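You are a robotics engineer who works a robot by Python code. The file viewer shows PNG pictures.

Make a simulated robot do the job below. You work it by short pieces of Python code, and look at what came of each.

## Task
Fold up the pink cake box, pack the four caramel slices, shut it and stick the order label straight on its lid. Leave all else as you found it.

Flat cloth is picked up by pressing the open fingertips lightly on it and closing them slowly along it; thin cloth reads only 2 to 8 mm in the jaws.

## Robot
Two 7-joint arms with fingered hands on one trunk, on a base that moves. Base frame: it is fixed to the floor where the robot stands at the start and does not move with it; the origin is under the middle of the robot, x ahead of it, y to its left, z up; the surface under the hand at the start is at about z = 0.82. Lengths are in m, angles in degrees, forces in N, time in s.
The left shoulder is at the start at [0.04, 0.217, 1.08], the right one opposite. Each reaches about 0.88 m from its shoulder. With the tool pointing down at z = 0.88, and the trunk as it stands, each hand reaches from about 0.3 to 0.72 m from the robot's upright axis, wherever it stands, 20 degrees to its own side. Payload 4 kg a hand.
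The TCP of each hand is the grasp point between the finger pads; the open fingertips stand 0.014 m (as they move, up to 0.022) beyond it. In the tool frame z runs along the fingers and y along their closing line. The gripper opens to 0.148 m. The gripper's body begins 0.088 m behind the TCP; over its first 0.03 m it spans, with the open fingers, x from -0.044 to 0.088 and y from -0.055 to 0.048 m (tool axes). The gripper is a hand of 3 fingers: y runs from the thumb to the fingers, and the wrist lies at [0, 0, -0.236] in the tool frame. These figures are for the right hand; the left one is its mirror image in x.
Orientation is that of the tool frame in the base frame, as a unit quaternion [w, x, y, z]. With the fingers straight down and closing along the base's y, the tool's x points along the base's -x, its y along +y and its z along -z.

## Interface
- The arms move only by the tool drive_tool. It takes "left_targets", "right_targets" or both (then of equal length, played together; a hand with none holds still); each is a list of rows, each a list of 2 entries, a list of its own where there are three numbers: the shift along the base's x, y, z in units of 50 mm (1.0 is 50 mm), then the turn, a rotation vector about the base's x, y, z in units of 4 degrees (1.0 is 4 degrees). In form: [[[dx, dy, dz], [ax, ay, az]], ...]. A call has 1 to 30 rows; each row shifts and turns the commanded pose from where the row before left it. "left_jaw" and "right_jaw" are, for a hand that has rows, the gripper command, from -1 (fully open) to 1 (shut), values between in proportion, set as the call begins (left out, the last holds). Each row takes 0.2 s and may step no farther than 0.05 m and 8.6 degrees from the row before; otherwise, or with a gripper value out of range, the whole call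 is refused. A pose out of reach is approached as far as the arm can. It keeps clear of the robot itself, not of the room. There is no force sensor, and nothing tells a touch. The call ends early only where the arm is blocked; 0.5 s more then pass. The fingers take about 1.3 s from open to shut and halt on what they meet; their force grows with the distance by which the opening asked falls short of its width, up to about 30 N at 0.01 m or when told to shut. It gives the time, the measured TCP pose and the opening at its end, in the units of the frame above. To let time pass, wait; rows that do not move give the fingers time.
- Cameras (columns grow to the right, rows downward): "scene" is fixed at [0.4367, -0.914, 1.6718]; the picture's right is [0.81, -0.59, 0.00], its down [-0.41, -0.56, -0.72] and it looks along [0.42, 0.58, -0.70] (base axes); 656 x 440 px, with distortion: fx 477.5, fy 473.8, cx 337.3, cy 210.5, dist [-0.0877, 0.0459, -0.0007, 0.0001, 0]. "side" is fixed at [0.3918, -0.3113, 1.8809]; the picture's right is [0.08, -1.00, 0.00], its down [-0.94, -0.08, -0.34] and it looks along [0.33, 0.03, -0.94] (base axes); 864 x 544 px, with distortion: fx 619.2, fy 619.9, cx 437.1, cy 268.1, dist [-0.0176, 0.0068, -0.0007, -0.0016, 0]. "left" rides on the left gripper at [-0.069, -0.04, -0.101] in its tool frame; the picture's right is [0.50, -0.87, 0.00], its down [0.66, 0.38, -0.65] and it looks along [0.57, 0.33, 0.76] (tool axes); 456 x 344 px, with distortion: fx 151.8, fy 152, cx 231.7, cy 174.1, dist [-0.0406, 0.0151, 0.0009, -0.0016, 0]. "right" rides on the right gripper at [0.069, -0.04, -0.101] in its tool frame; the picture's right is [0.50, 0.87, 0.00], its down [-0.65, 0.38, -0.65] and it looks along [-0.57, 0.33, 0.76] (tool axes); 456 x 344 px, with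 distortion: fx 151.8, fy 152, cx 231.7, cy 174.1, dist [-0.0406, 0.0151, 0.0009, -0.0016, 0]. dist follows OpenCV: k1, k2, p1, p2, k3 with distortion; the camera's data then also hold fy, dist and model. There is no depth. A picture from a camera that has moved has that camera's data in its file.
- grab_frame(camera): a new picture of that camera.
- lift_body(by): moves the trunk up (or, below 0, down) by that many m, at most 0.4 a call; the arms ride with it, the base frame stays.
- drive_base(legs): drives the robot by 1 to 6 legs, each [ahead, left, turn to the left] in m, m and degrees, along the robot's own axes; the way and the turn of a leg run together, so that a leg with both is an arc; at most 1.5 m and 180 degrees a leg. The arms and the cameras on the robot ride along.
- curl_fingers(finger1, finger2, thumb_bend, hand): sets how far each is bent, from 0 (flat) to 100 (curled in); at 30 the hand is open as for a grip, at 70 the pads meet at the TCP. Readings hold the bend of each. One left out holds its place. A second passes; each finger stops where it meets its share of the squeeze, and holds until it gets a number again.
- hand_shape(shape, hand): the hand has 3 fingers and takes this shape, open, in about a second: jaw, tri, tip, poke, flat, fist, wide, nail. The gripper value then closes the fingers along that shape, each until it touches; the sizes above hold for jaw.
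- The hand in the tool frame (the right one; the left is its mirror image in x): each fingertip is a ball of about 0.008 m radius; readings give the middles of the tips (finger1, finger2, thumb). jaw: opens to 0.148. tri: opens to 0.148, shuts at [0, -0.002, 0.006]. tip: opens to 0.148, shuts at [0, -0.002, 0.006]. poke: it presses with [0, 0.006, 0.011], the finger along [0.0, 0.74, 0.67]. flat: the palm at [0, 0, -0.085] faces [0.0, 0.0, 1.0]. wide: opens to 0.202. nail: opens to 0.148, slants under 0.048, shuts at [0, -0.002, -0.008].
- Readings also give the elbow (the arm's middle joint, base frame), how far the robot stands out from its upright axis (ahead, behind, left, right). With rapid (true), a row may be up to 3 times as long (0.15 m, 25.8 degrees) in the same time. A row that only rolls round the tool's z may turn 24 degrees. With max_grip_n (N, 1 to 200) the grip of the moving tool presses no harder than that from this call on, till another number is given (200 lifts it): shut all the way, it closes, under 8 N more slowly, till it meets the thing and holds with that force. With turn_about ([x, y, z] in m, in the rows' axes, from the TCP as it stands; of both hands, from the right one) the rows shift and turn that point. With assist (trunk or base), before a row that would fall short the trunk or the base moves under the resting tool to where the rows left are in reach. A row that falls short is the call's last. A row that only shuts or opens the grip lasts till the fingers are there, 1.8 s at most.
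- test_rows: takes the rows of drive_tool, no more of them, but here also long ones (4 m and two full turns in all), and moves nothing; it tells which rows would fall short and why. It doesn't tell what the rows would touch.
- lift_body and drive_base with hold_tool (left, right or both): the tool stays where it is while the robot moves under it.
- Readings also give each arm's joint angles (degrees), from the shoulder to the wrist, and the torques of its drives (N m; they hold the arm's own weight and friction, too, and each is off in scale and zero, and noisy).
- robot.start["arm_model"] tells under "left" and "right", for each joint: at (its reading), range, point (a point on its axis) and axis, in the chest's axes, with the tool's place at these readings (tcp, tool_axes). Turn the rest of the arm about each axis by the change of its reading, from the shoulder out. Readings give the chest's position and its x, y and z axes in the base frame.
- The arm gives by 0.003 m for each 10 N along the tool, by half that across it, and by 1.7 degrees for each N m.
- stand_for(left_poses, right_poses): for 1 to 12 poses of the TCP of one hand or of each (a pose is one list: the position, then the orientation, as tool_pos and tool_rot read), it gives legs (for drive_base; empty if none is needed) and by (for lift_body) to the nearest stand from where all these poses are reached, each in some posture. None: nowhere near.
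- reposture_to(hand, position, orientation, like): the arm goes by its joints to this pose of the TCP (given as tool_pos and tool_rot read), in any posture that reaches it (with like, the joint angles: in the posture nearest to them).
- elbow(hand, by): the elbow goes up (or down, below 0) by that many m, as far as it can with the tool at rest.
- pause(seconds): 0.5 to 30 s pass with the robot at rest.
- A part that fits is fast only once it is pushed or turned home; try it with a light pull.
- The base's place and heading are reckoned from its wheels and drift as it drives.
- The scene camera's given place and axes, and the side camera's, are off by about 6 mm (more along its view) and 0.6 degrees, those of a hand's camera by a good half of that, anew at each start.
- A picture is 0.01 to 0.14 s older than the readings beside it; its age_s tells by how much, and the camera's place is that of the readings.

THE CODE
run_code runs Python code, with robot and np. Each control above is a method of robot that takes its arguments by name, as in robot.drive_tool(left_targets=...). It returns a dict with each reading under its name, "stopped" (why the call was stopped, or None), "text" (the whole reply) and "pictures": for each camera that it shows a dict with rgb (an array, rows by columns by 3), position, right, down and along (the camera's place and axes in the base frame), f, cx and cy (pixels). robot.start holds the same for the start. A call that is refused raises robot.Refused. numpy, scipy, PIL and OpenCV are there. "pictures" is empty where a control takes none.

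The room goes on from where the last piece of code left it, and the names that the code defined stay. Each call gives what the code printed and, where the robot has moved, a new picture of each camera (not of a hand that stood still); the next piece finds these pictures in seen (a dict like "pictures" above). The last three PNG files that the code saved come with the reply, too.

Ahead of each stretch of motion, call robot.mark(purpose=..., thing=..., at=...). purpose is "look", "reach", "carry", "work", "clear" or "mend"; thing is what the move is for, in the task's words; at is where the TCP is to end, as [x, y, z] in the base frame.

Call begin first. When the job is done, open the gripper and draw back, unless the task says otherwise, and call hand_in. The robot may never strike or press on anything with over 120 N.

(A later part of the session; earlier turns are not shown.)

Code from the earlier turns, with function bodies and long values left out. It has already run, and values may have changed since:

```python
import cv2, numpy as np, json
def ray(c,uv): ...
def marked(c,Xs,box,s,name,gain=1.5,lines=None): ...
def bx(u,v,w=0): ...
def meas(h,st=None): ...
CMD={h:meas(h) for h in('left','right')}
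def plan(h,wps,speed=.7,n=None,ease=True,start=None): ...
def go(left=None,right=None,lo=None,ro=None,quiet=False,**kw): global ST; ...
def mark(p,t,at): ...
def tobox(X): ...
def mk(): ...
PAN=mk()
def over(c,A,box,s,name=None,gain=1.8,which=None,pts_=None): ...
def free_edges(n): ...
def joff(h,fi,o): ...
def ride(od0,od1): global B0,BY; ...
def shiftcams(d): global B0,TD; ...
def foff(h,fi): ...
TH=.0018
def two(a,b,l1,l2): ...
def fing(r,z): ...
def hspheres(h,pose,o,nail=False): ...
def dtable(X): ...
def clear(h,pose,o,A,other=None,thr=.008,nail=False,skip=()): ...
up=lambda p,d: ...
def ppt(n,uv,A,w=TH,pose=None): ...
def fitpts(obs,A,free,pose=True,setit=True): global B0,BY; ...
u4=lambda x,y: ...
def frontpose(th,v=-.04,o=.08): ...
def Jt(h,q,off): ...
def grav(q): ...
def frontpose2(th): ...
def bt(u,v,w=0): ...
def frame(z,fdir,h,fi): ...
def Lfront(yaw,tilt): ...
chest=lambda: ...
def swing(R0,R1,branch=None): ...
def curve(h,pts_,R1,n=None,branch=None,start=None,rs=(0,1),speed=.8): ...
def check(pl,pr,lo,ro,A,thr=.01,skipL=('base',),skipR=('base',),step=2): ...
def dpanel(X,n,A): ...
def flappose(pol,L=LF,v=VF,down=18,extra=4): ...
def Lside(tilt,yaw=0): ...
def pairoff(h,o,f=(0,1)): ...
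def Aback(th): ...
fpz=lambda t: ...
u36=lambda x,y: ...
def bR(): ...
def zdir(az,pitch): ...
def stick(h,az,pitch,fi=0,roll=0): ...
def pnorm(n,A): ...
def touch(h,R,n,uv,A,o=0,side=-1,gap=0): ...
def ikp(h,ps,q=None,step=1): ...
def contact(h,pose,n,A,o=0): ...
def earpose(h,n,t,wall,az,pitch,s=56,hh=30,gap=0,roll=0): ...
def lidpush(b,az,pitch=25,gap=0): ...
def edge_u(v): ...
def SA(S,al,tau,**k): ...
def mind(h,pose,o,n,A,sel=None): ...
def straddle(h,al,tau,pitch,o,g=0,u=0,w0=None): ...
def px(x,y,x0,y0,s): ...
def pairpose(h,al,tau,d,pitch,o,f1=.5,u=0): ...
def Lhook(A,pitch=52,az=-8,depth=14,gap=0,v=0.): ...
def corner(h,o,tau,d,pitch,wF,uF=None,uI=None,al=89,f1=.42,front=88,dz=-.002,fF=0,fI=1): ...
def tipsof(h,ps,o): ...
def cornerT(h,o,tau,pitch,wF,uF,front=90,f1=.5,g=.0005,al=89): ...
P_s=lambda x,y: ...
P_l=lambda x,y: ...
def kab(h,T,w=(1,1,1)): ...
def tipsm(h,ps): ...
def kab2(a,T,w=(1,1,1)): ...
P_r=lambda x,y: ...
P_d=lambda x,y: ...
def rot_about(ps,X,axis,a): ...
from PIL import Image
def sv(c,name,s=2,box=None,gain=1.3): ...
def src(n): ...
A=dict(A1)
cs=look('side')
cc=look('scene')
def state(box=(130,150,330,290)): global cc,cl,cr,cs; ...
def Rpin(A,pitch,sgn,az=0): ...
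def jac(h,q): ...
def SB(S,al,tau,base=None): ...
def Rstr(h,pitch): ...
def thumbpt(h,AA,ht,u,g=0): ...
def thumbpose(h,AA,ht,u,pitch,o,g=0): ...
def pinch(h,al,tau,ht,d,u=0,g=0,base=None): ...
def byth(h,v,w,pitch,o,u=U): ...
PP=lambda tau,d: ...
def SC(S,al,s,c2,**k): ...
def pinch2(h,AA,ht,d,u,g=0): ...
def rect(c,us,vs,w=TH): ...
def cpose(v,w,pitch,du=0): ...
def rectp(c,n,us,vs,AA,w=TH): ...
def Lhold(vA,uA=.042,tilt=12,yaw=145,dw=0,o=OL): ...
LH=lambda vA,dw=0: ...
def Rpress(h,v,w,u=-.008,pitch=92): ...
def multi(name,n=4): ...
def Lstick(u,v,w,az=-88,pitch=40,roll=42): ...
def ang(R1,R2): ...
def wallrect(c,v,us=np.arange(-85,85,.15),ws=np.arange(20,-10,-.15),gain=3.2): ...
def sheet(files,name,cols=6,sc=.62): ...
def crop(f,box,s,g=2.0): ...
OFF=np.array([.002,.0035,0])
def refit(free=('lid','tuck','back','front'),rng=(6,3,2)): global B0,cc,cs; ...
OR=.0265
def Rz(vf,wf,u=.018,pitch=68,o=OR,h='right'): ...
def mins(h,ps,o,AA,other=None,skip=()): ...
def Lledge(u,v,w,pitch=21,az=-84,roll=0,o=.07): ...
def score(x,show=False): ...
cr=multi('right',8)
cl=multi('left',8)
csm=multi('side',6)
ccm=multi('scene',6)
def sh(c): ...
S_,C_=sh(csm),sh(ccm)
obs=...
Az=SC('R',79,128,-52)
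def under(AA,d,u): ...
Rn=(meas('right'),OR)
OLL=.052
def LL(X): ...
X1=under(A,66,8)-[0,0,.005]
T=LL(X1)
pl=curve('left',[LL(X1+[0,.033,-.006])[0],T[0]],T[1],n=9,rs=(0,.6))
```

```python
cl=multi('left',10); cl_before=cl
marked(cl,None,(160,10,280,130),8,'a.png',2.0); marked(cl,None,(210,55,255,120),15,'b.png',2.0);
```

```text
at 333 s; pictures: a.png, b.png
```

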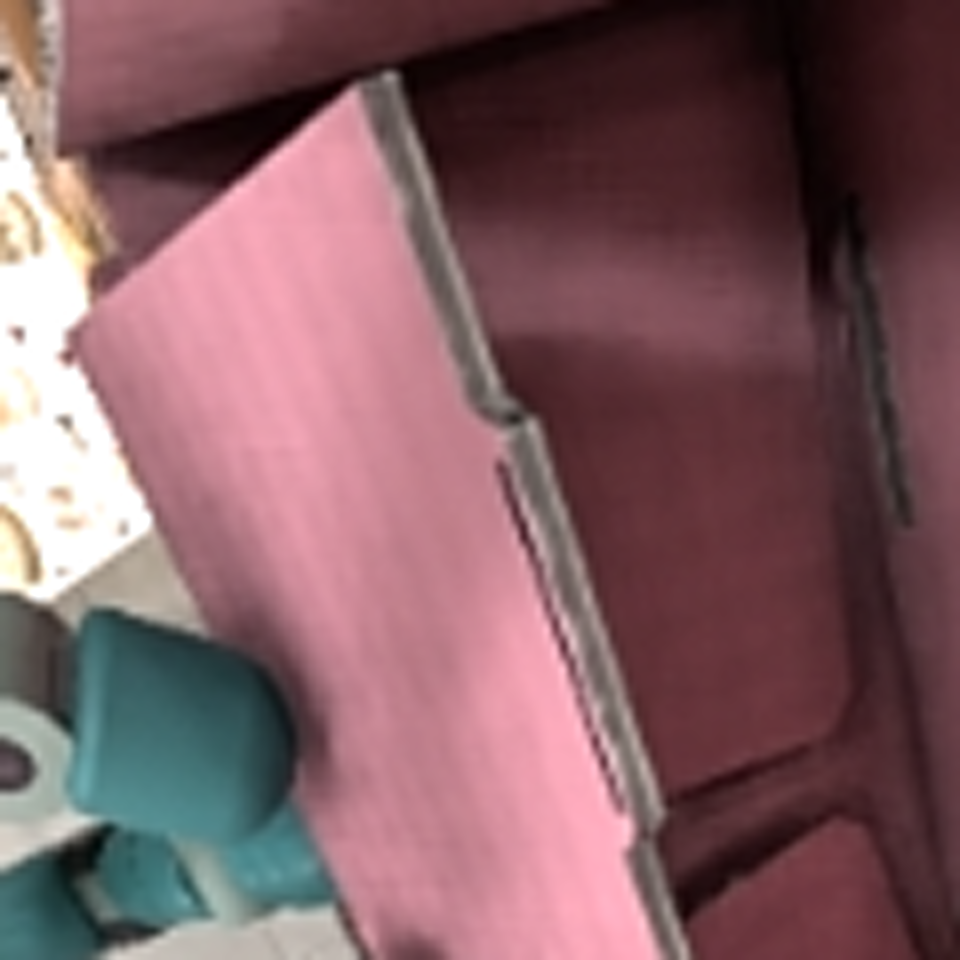

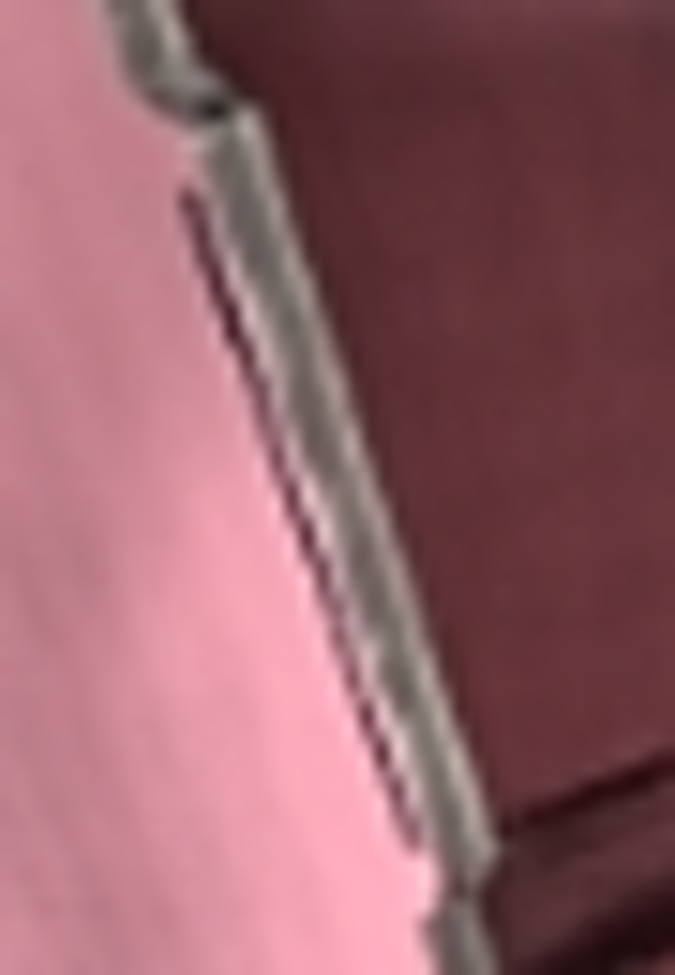

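```python
Rh=CMD['right']
def Rd(d,k=.19): return (Rh[0]+bR()@np.array([0,k*d,-d]),Rh[1])
mark('mend','pink cake box (set right top crease)',Rd(.014)[0])
go(left=plan('left',[LL(np.array([.008,-.068,.070]))],n=5),right=plan('right',[Rd(.014)],n=5))
refit(); state(); cl=multi('left',4); cr=multi('right',4)
over(cl,A,(100,0,340,230),4,'a.png',2.0); marked(cr,None,(225,45,325,135),10,'b.png',2.0);
```

```text
left pos [ 0.5038 -0.2848  0.9216] err [ 1.2  1.6 -0.7] ang 0.4 open 0.0549 bend [56.0, 56.0, 55.0] q [63.1, 19.2, -56.4, 83.5, -88.7, 73.5, 116.3] 
   tips [[-0.0284, 0.0172, 0.0063], [0.0285, 0.0166, 0.0055], [0.0, -0.0378, 0.0052]] tq [20.31, -1.68, 7.78, 6.23, 2.35, -0.45, 0.05]
right pos [ 0.4681 -0.3378  0.9115] err [ 2.1 -2.5 13.9] ang 1.1 open 0.0296 bend [63.0, 63.0, 63.0] q [87.6, 47.7, -77.5, 111.2, -108.7, 94.1, 132.7] 
   tips [[0.0188, 0.0125, 0.0042], [-0.0179, 0.0123, 0.0049], [-0.0007, -0.0214, 0.0061]] tq [3.08, -1.31, -2.44, 0.85, -0.62, 0.31, 0.08]
fit 625 rms 0.80 [ 0.4933 -0.214  -4.73   -1.465   1.4232 83.5205 86.9046] ('lid', 'tuck', 'back', 'front')
L [[-10.6, -87.2, 120.4], [45.4, -83.2, 111.1], [8.3, -64.0, 66.2]] [56.0, 56.0, 55.0]
R [[-35.8, -116.6, 93.5], [0.9, -115.3, 92.9], [-15.3, -146.4, 78.5]] [63.0, 63.0, 63.0]
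at 335 s; pictures: scene, left, side, a.png, b.png
```

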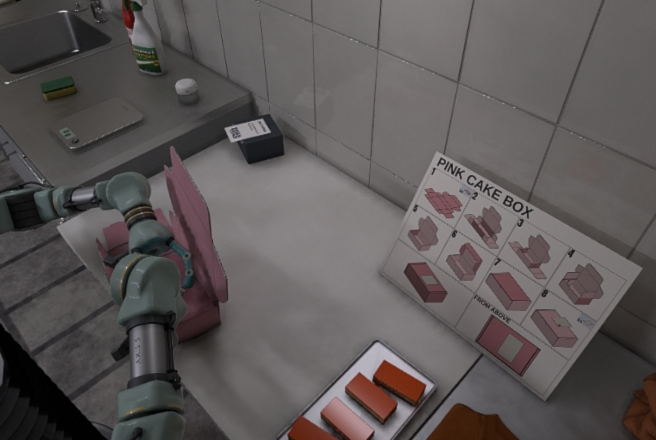

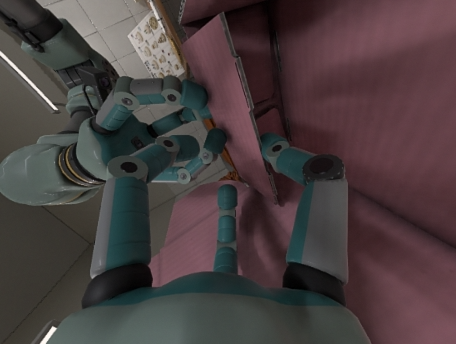

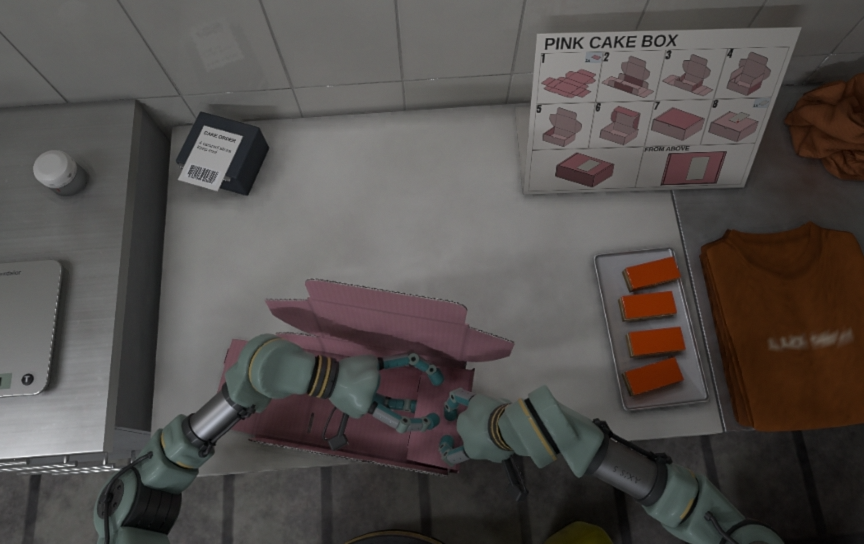

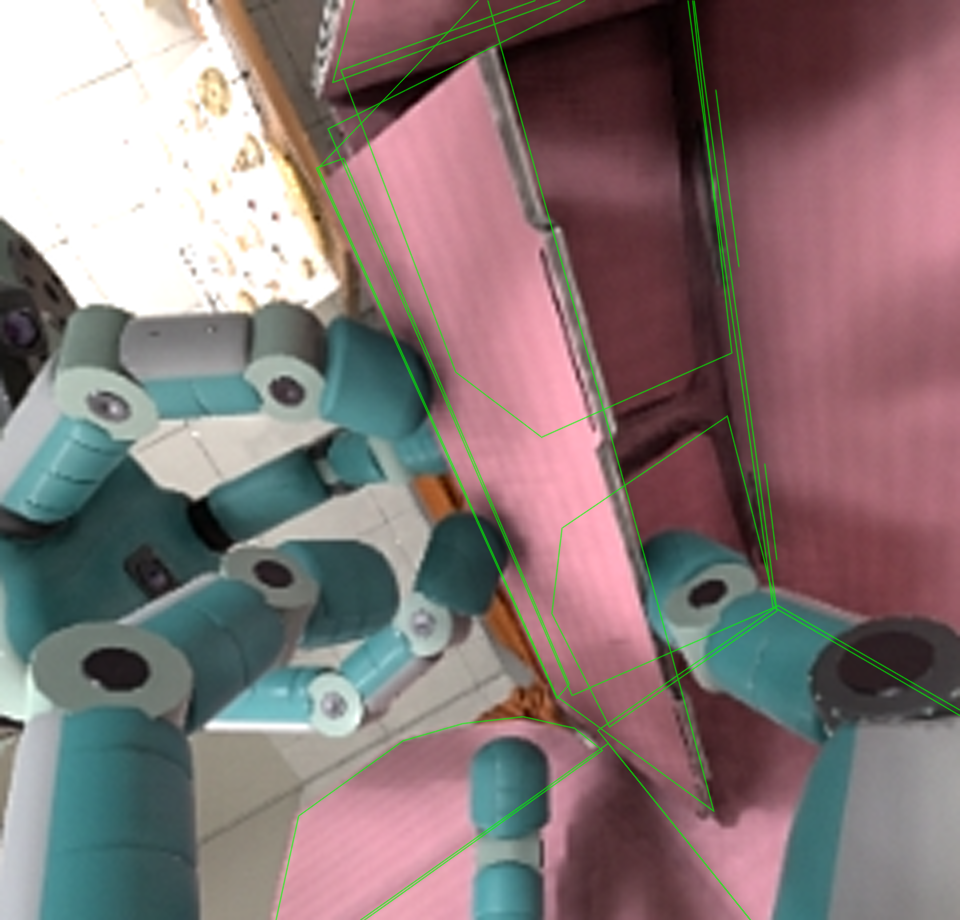

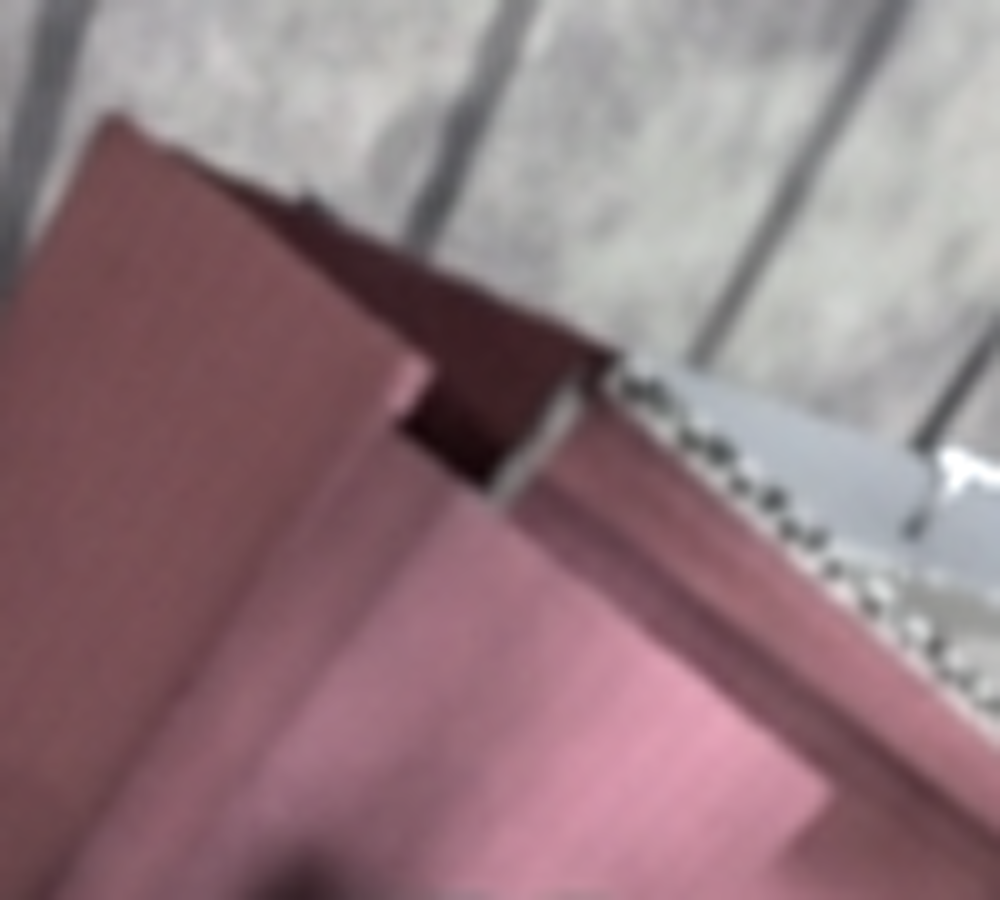

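```python
go(left=plan('left',[LL(np.array([.008,-.072,.096]))],n=7),right=plan('right',[Rd(.033,.16)],n=7))
refit(); state(); cl=multi('left',4); cr=multi('right',4)
over(cl,A,(100,0,340,230),4,'a.png',2.0); marked(cr,None,(225,45,325,135),10,'b.png',2.0);
Image.fromarray(np.hstack([marked(cs,None,(400,350,490,485),6,None,1.8),marked(cc,None,(150,240,240,375),6,None,2.0)])).save('c.png')
```

```text
left pos [ 0.5002 -0.2877  0.9492] err [-2.3  2.7  0.9] ang 0.4 open 0.0513 bend [56.0, 56.0, 57.0] q [65.8, 18.8, -56.1, 83.9, -88.6, 74.4, 119.1] 
   tips [[-0.0284, 0.0172, 0.0063], [0.0285, 0.0166, 0.0055], [0.0, -0.0317, 0.0046]] tq [19.98, -2.55, 7.02, 5.09, 1.86, -0.89, -0.02]
right pos [ 0.468  -0.3363  0.9034] err [ 1.8 -3.6 24.8] ang 1.8 open 0.0264 bend [73.0, 73.0, 65.0] q [86.3, 47.6, -77.5, 111.2, -109.9, 92.6, 133.3] 
   tips [[0.0062, 0.0069, -0.0041], [-0.0054, 0.0089, -0.004], [0.0001, -0.0129, 0.0012]] tq [-3.7, -3.13, -6.94, 1.14, -0.64, 0.67, -0.05]
fit 630 rms 0.82 [ 0.4937 -0.2132 -4.7353 -1.8255  1.517  83.1864 89.8351] ('lid', 'tuck', 'back', 'front')
L [[-14.3, -91.2, 148.0], [41.7, -87.2, 138.7], [5.5, -69.7, 99.6]] [56.0, 56.0, 57.0]
R [[-23.6, -124.0, 90.8], [-12.1, -121.8, 91.7], [-16.8, -139.9, 78.2]] [73.0, 73.0, 65.0]
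at 337 s; pictures: scene, right, left, side, a.png, b.png, c.png
```

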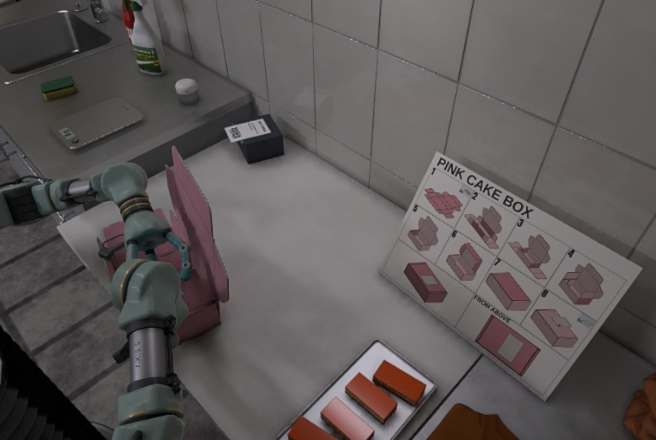

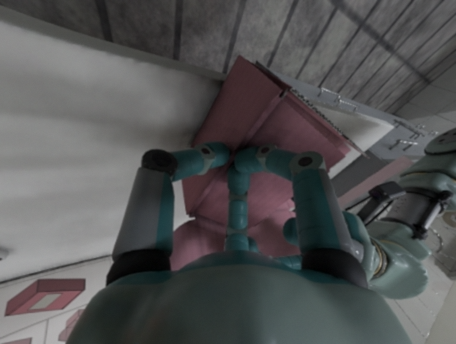

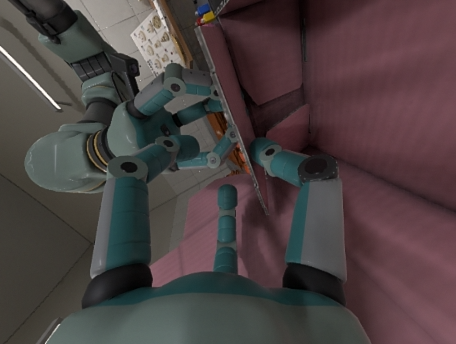

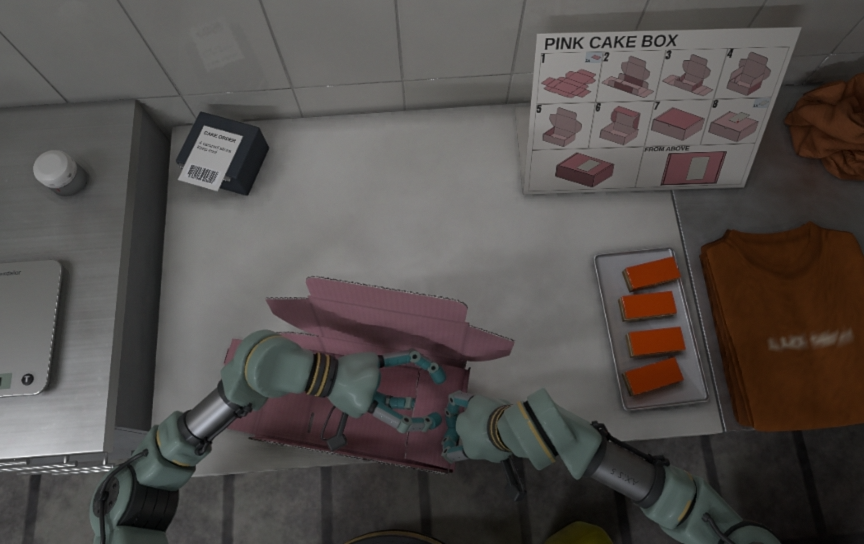

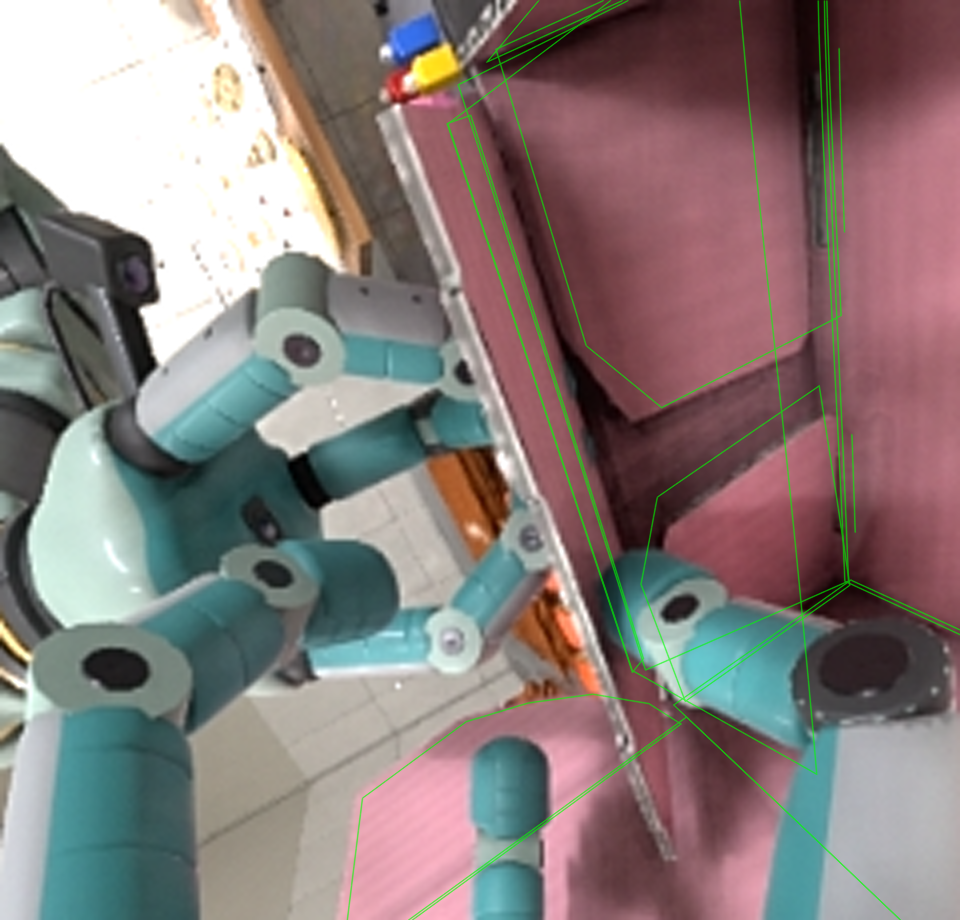

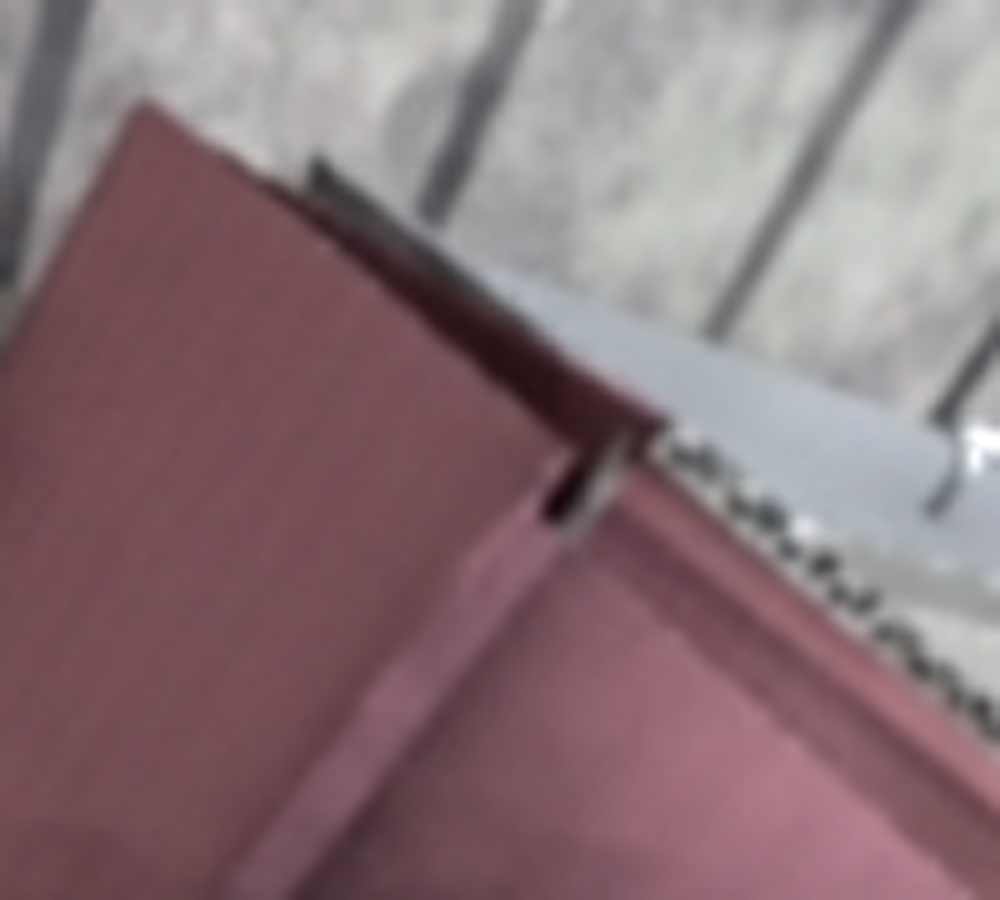

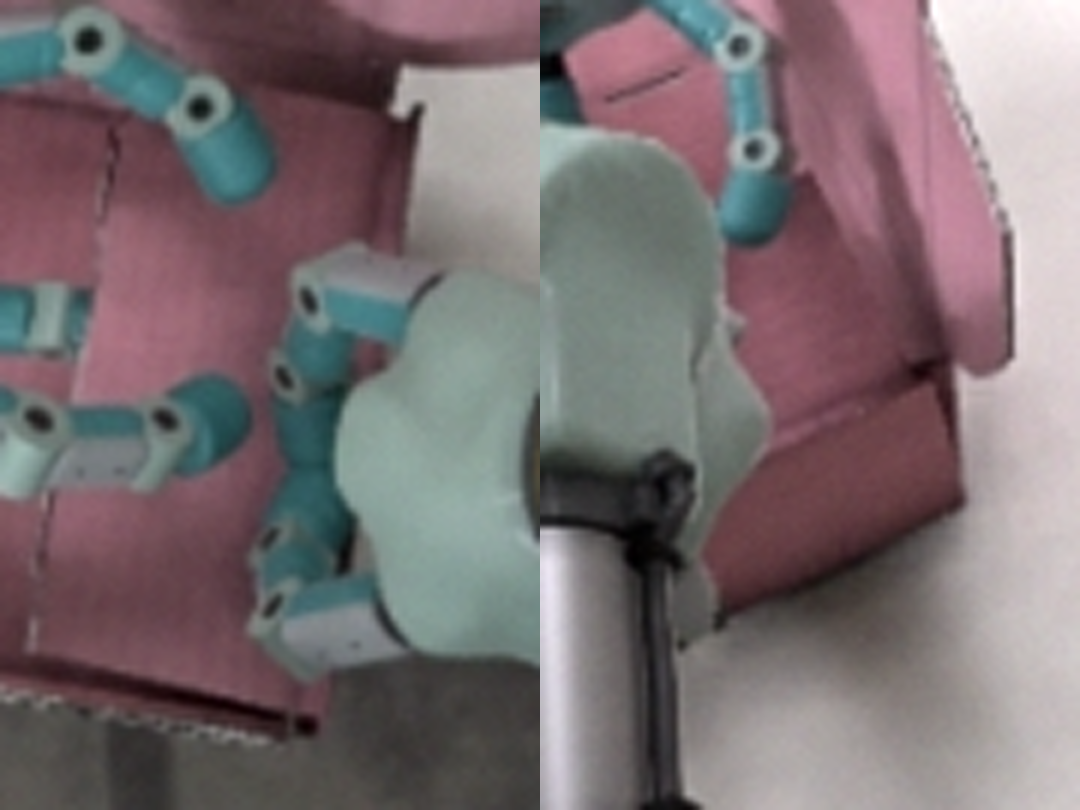

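```python
S_,C_=sh(cs),sh(cc)
obs=[(cr,'sideR',(-80,-122),px(145,105,225,45,10)),(cr,'sideR',(-80,-200.5),px(568,458,225,45,10)),(cr,'stripR',(-75,-200.5),px(545,515,225,45,10)),(cr,'stripR',(-75,-208),px(580,550,225,45,10)),
(cl,'inR',(-73.5,-283),px(388,114,100,0,4)),(cl,'inR',(73.5,-283),px(670,855,100,0,4)),
(S_,'inR',(-73.5,-283),px(30,650,400,350,6)),(S_,'sideR',(-80,-200.5),px(318,731,400,350,6)),(S_,'sideR',(80,-200.5),px(420,106,400,350,6)),
(C_,'inR',(73.5,-283),px(265,172,150,240,6)),(C_,'sideR',(80,-122),px(425,503,150,240,6))]
A.update(sideR=85,stripR=100,inR=-30)
fitpts(obs,A,['sideR','stripR','inR'],pose=False)
for n,uv in [('sideR',(0,-200.5)),('stripR',(0,-208)),('inR',(0,-283))]: print(n,(tobox(ppt(n,uv,A,TH/2))*1000).round(1))
print(PAN['earBR'])
obs=[(cl,'earFR',(-81.5,-193),px(808,335,100,0,4)),(cl,'earFR',(-138,-193),px(632,418,100,0,4)),(cl,'earBR',(81.5,-193),px(832,415,100,0,4)),(cl,'earBR',(138,-193),px(665,530,100,0,4))]
fitpts(obs,dict(A),['earFR','earBR'],pose=False)
over(cl,A,(170,0,330,220),5,'a.png',2.4); marked(cl,None,(170,0,330,220),5,'b.png',2.6);
```

```text
pts [ 0.4957 -0.2097 -4.7353] {'sideR': np.float64(86.3), 'stripR': np.float64(118.1), 'inR': np.float64(-54.4)} res [ 2.6  0.4  3.6  3.1 13.6  4.   1.1  0.7  0.7  1.4  0.6]
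sideR [   0.  -127.1   79.2]
stripR [   0.  -120.3   76.1]
inR [  0.  -55.3 113.7]
('back', ((0, -120), (-1, 0)), [(81.5, -120), (81.5, -193), (137, -193), (151, -172), (153, -120)])
pts [ 0.4957 -0.2097 -4.7353] {'earFR': np.float64(82.2), 'earBR': np.float64(96.3)} res [5.6 4.8 6.6 6.2]
at 337 s; pictures: a.png, b.png
```

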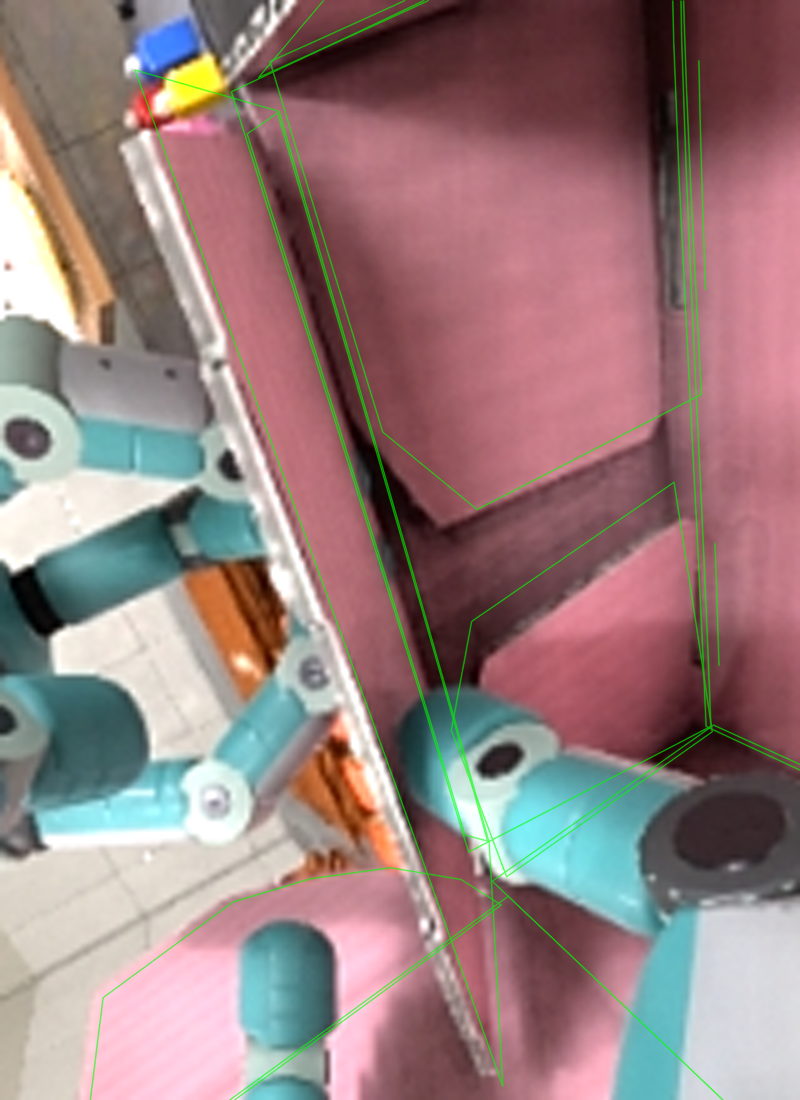

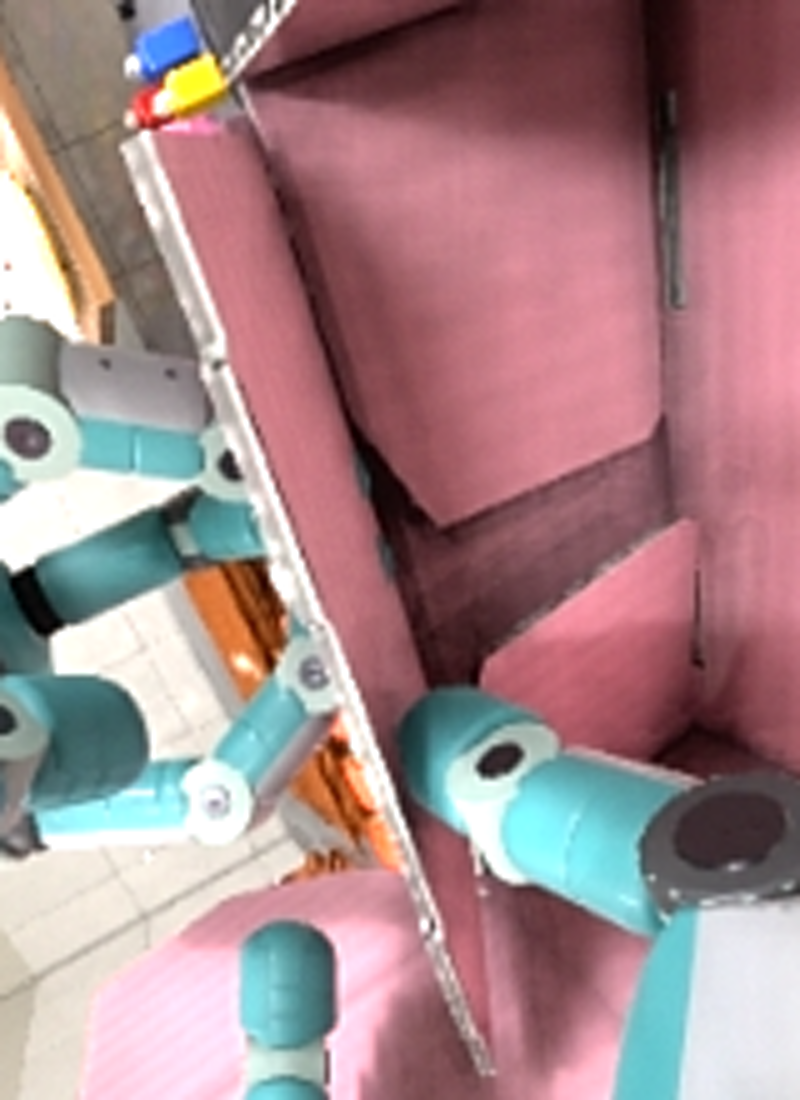

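```python
p,R=CMD['right']; pl_,Rl_=CMD['left']
go(left=plan('left',[(pl_+bR()@[0,-.007,0],Rl_)],n=4),right=plan('right',[(p+bR()@[0,-.0065,-.001],R)],n=4))
refit(); state(); cl=multi('left',4); cr=multi('right',4)
marked(cl,None,(170,0,330,220),5,'a.png',2.6); marked(cr,None,(225,45,325,135),10,'b.png',2.0);
Image.fromarray(np.hstack([marked(cs,None,(400,350,490,485),6,None,1.8),marked(cc,None,(150,240,240,375),6,None,2.0)])).save('c.png')
```

```text
left pos [ 0.5017 -0.2967  0.9509] err [-0.2  0.7  2.6] ang 0.5 open 0.0523 bend [56.0, 56.0, 56.0] q [66.0, 18.0, -56.3, 83.9, -88.9, 73.7, 120.0] 
   tips [[-0.0284, 0.0172, 0.0063], [0.0285, 0.0166, 0.0055], [-0.0013, -0.0339, 0.0058]] tq [19.04, -2.42, 6.77, 5.22, 1.7, -0.72, -0.04]
right pos [ 0.4686 -0.3446  0.9044] err [ 2.9 -5.4 26.8] ang 2.4 open 0.0259 bend [71.0, 71.0, 63.0] q [86.1, 48.9, -77.1, 111.5, -109.3, 92.3, 132.4] 
   tips [[0.0056, 0.0117, 0.001], [-0.0058, 0.0131, 0.001], [0.0005, -0.0213, 0.0057]] tq [-5.21, -3.98, -8.51, 2.22, -0.65, 1.03, 0.06]
fit 605 rms 0.74 [ 0.4939 -0.2141 -4.7117 -1.8863  1.3968 83.2648 89.0319] ('lid', 'tuck', 'back', 'front')
L [[-12.3, -99.2, 149.7], [43.7, -95.2, 140.3], [5.7, -78.0, 99.0]] [56.0, 56.0, 56.0]
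R [[-22.2, -124.9, 89.1], [-10.9, -123.3, 89.9], [-16.0, -153.0, 71.5]] [71.0, 71.0, 63.0]
at 338 s; pictures: scene, right, left, side, a.png, b.png, c.png
```

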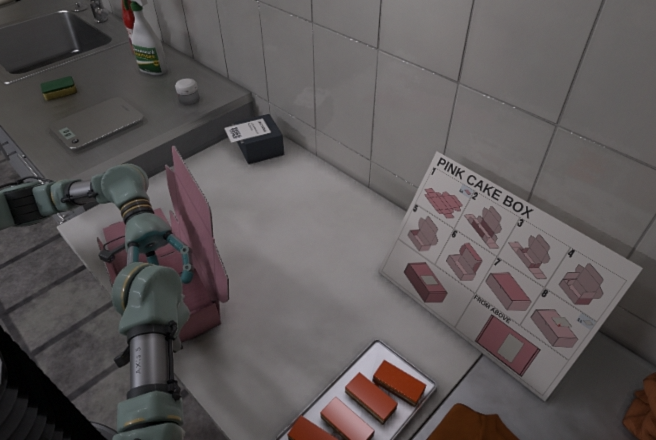

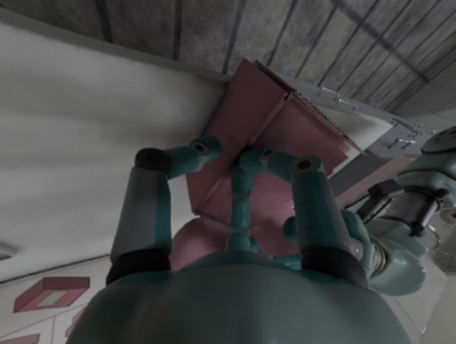

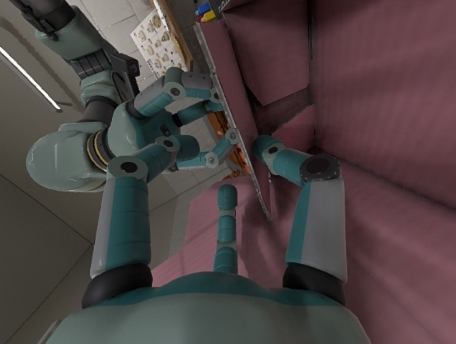

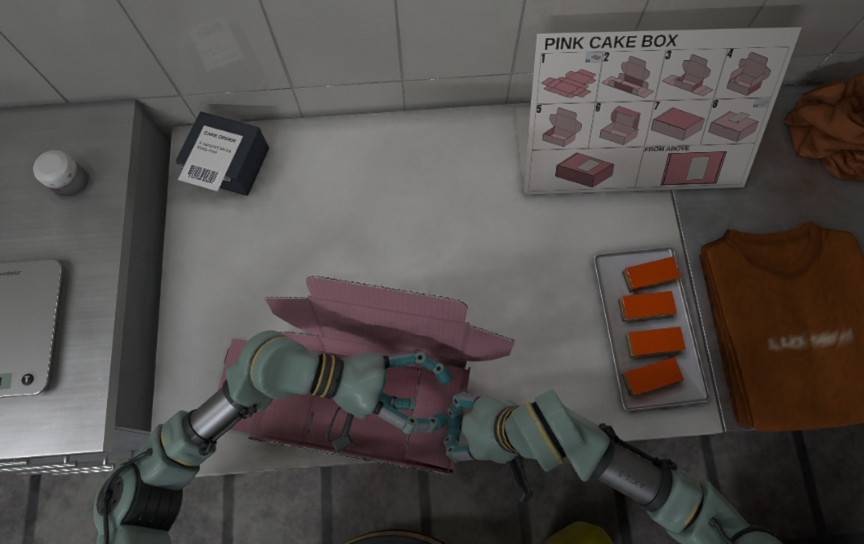

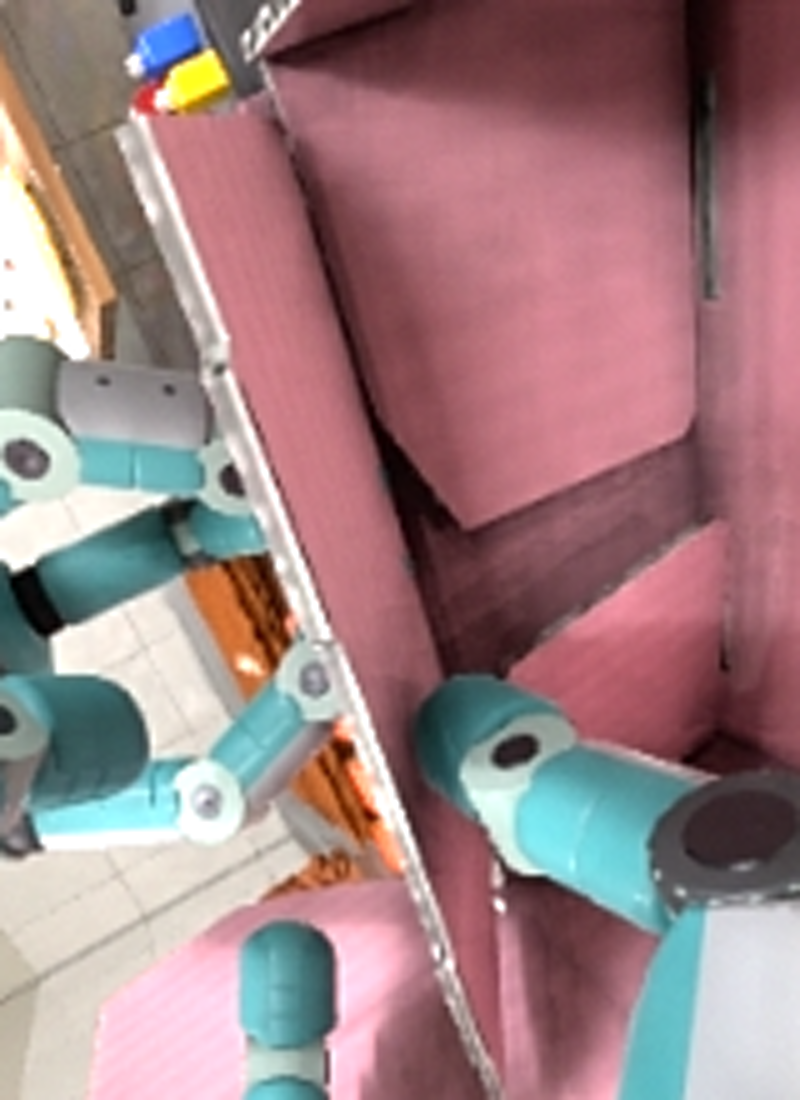

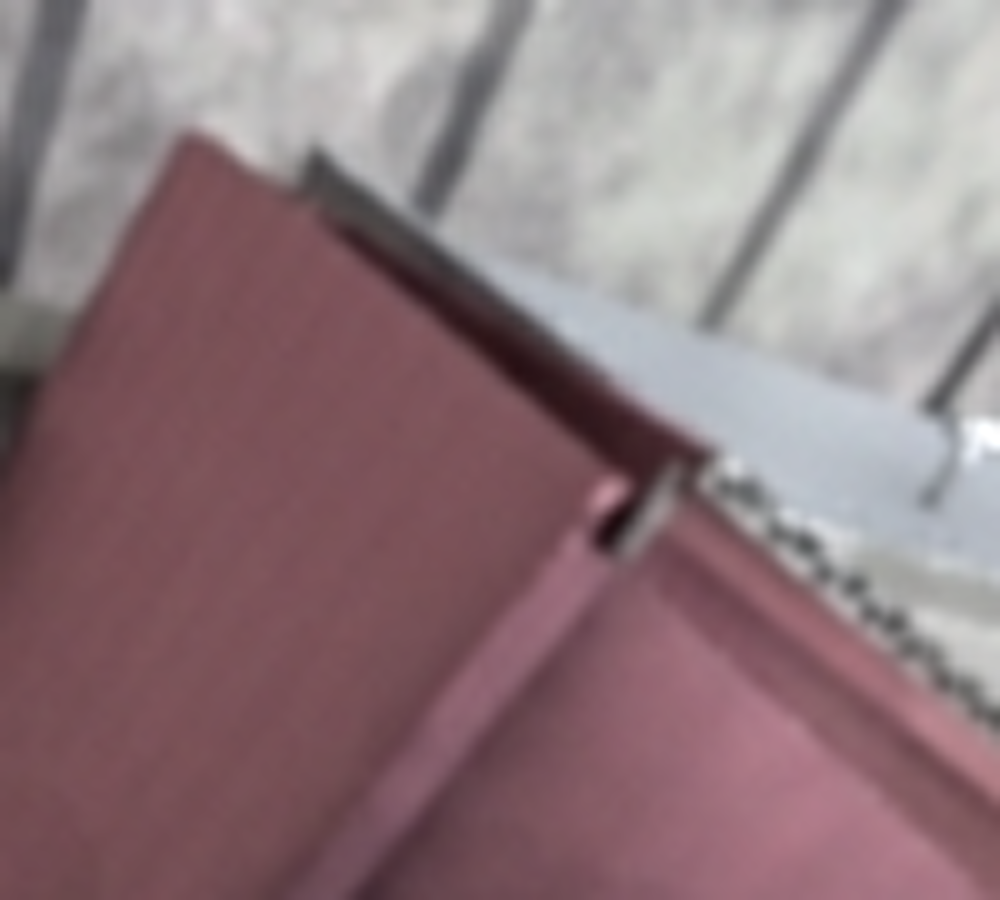

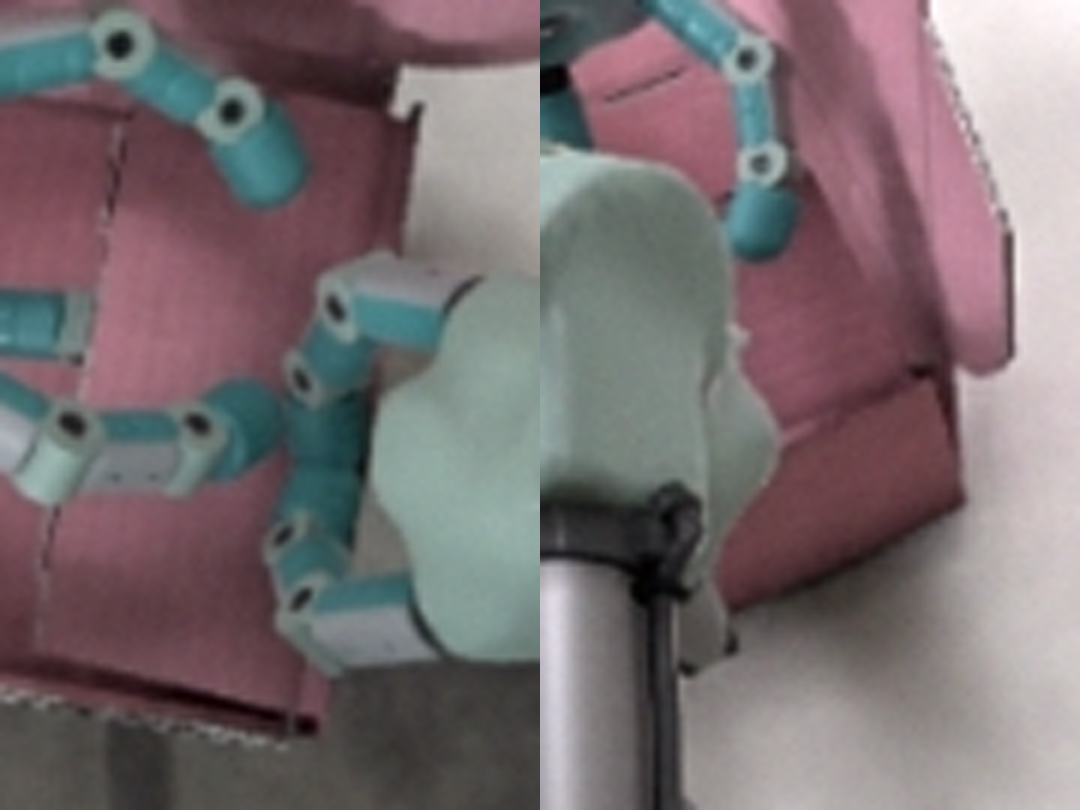

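```python
OR2=.04
R_=Rstr('right',58); TR=(bx(-.016,-.1335,.074)-R_@joff('right',2,OR2),R_)
pr=plan('right',[TR],n=7)
pl=curve('left',[LL(np.array([.008,-.070,.060]))[0],LL(np.array([.008,-.045,.036]))[0],LL(np.array([.008,-.022,.036]))[0]],CMD['left'][1],n=9)
for i in (3,5,8): print(clear('left',pl[i],OLL,SC('R',88,65,50),None,thr=.006))
print(clear('right',TR,OR2,SC('R',89,65,50),None,thr=.006),ikp('right',[TR]))
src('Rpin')
```

```text
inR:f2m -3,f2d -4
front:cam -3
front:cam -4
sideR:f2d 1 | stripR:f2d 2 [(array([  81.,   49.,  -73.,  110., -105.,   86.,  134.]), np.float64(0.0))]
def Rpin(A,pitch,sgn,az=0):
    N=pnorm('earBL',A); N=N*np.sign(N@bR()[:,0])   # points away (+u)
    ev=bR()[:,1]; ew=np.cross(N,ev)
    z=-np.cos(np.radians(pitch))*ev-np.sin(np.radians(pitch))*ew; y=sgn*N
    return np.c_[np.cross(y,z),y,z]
at 338 s; pictures: none, as the robot has not moved
```

```python
pl=curve('left',[LL(np.array([.008,-.069,.061]))[0],LL(np.array([.008,-.028,.057]))[0]],CMD['left'][1],n=9)
print([clear('left',pl[i],OLL,SC('R',88,65,50),None,thr=.006,skip=('inR',)) for i in (4,6,8)])
mark('mend','pink cake box (ease off right top crease)',TR[0])
go(left=pl,right=pr,ro=OR2)
refit(); state(); cl=multi('left',4); cr=multi('right',4)
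marked(cl,None,(170,0,330,220),5,'a.png',2.6); marked(cr,None,(225,45,325,135),10,'b.png',2.0);
Image.fromarray(np.hstack([marked(cs,None,(400,350,490,485),6,None,1.8),marked(cc,None,(150,240,240,375),6,None,2.0)])).save('c.png')
```

```text
['', '', '']
left pos [ 0.5092 -0.2463  0.9092] err [ 2.4  0.4 -0.1] ang 0.4 open 0.0532 bend [56.0, 56.0, 55.0] q [62.2, 23.3, -55.9, 83.0, -85.9, 76.0, 111.0] 
   tips [[-0.0284, 0.0172, 0.0063], [0.0285, 0.0166, 0.0055], [-0.0013, -0.0339, 0.0058]] tq [16.47, 2.07, 5.23, 4.45, 0.76, -0.21, 0.0]
right pos [ 0.4706 -0.322   0.9138] err [-0.1 -0.2  0.9] ang 0.2 open 0.0407 bend [59.0, 60.0, 59.0] q [81.8, 49.7, -71.7, 112.3, -105.4, 86.1, 135.6] 
   tips [[0.0237, 0.0139, 0.0056], [-0.0246, 0.0132, 0.005], [0.0004, -0.0295, 0.0054]] tq [12.59, -0.02, 4.32, 0.59, 0.19, -0.25, 0.1]
fit 339 rms 1.27 [  0.489   -0.206   -4.1823 -15.3172  20.594   88.5639  89.0284] ('lid', 'tuck', 'back', 'front')
L [[-3.9, -55.9, 108.1], [52.1, -52.4, 98.7], [14.3, -35.2, 57.3]] [56.0, 56.0, 55.0]
R [[-35.2, -105.8, 97.4], [13.1, -107.1, 97.6], [-12.2, -142.8, 74.5]] [59.0, 60.0, 59.0]
at 341 s; pictures: scene, right, left, side, a.png, b.png, c.png
```

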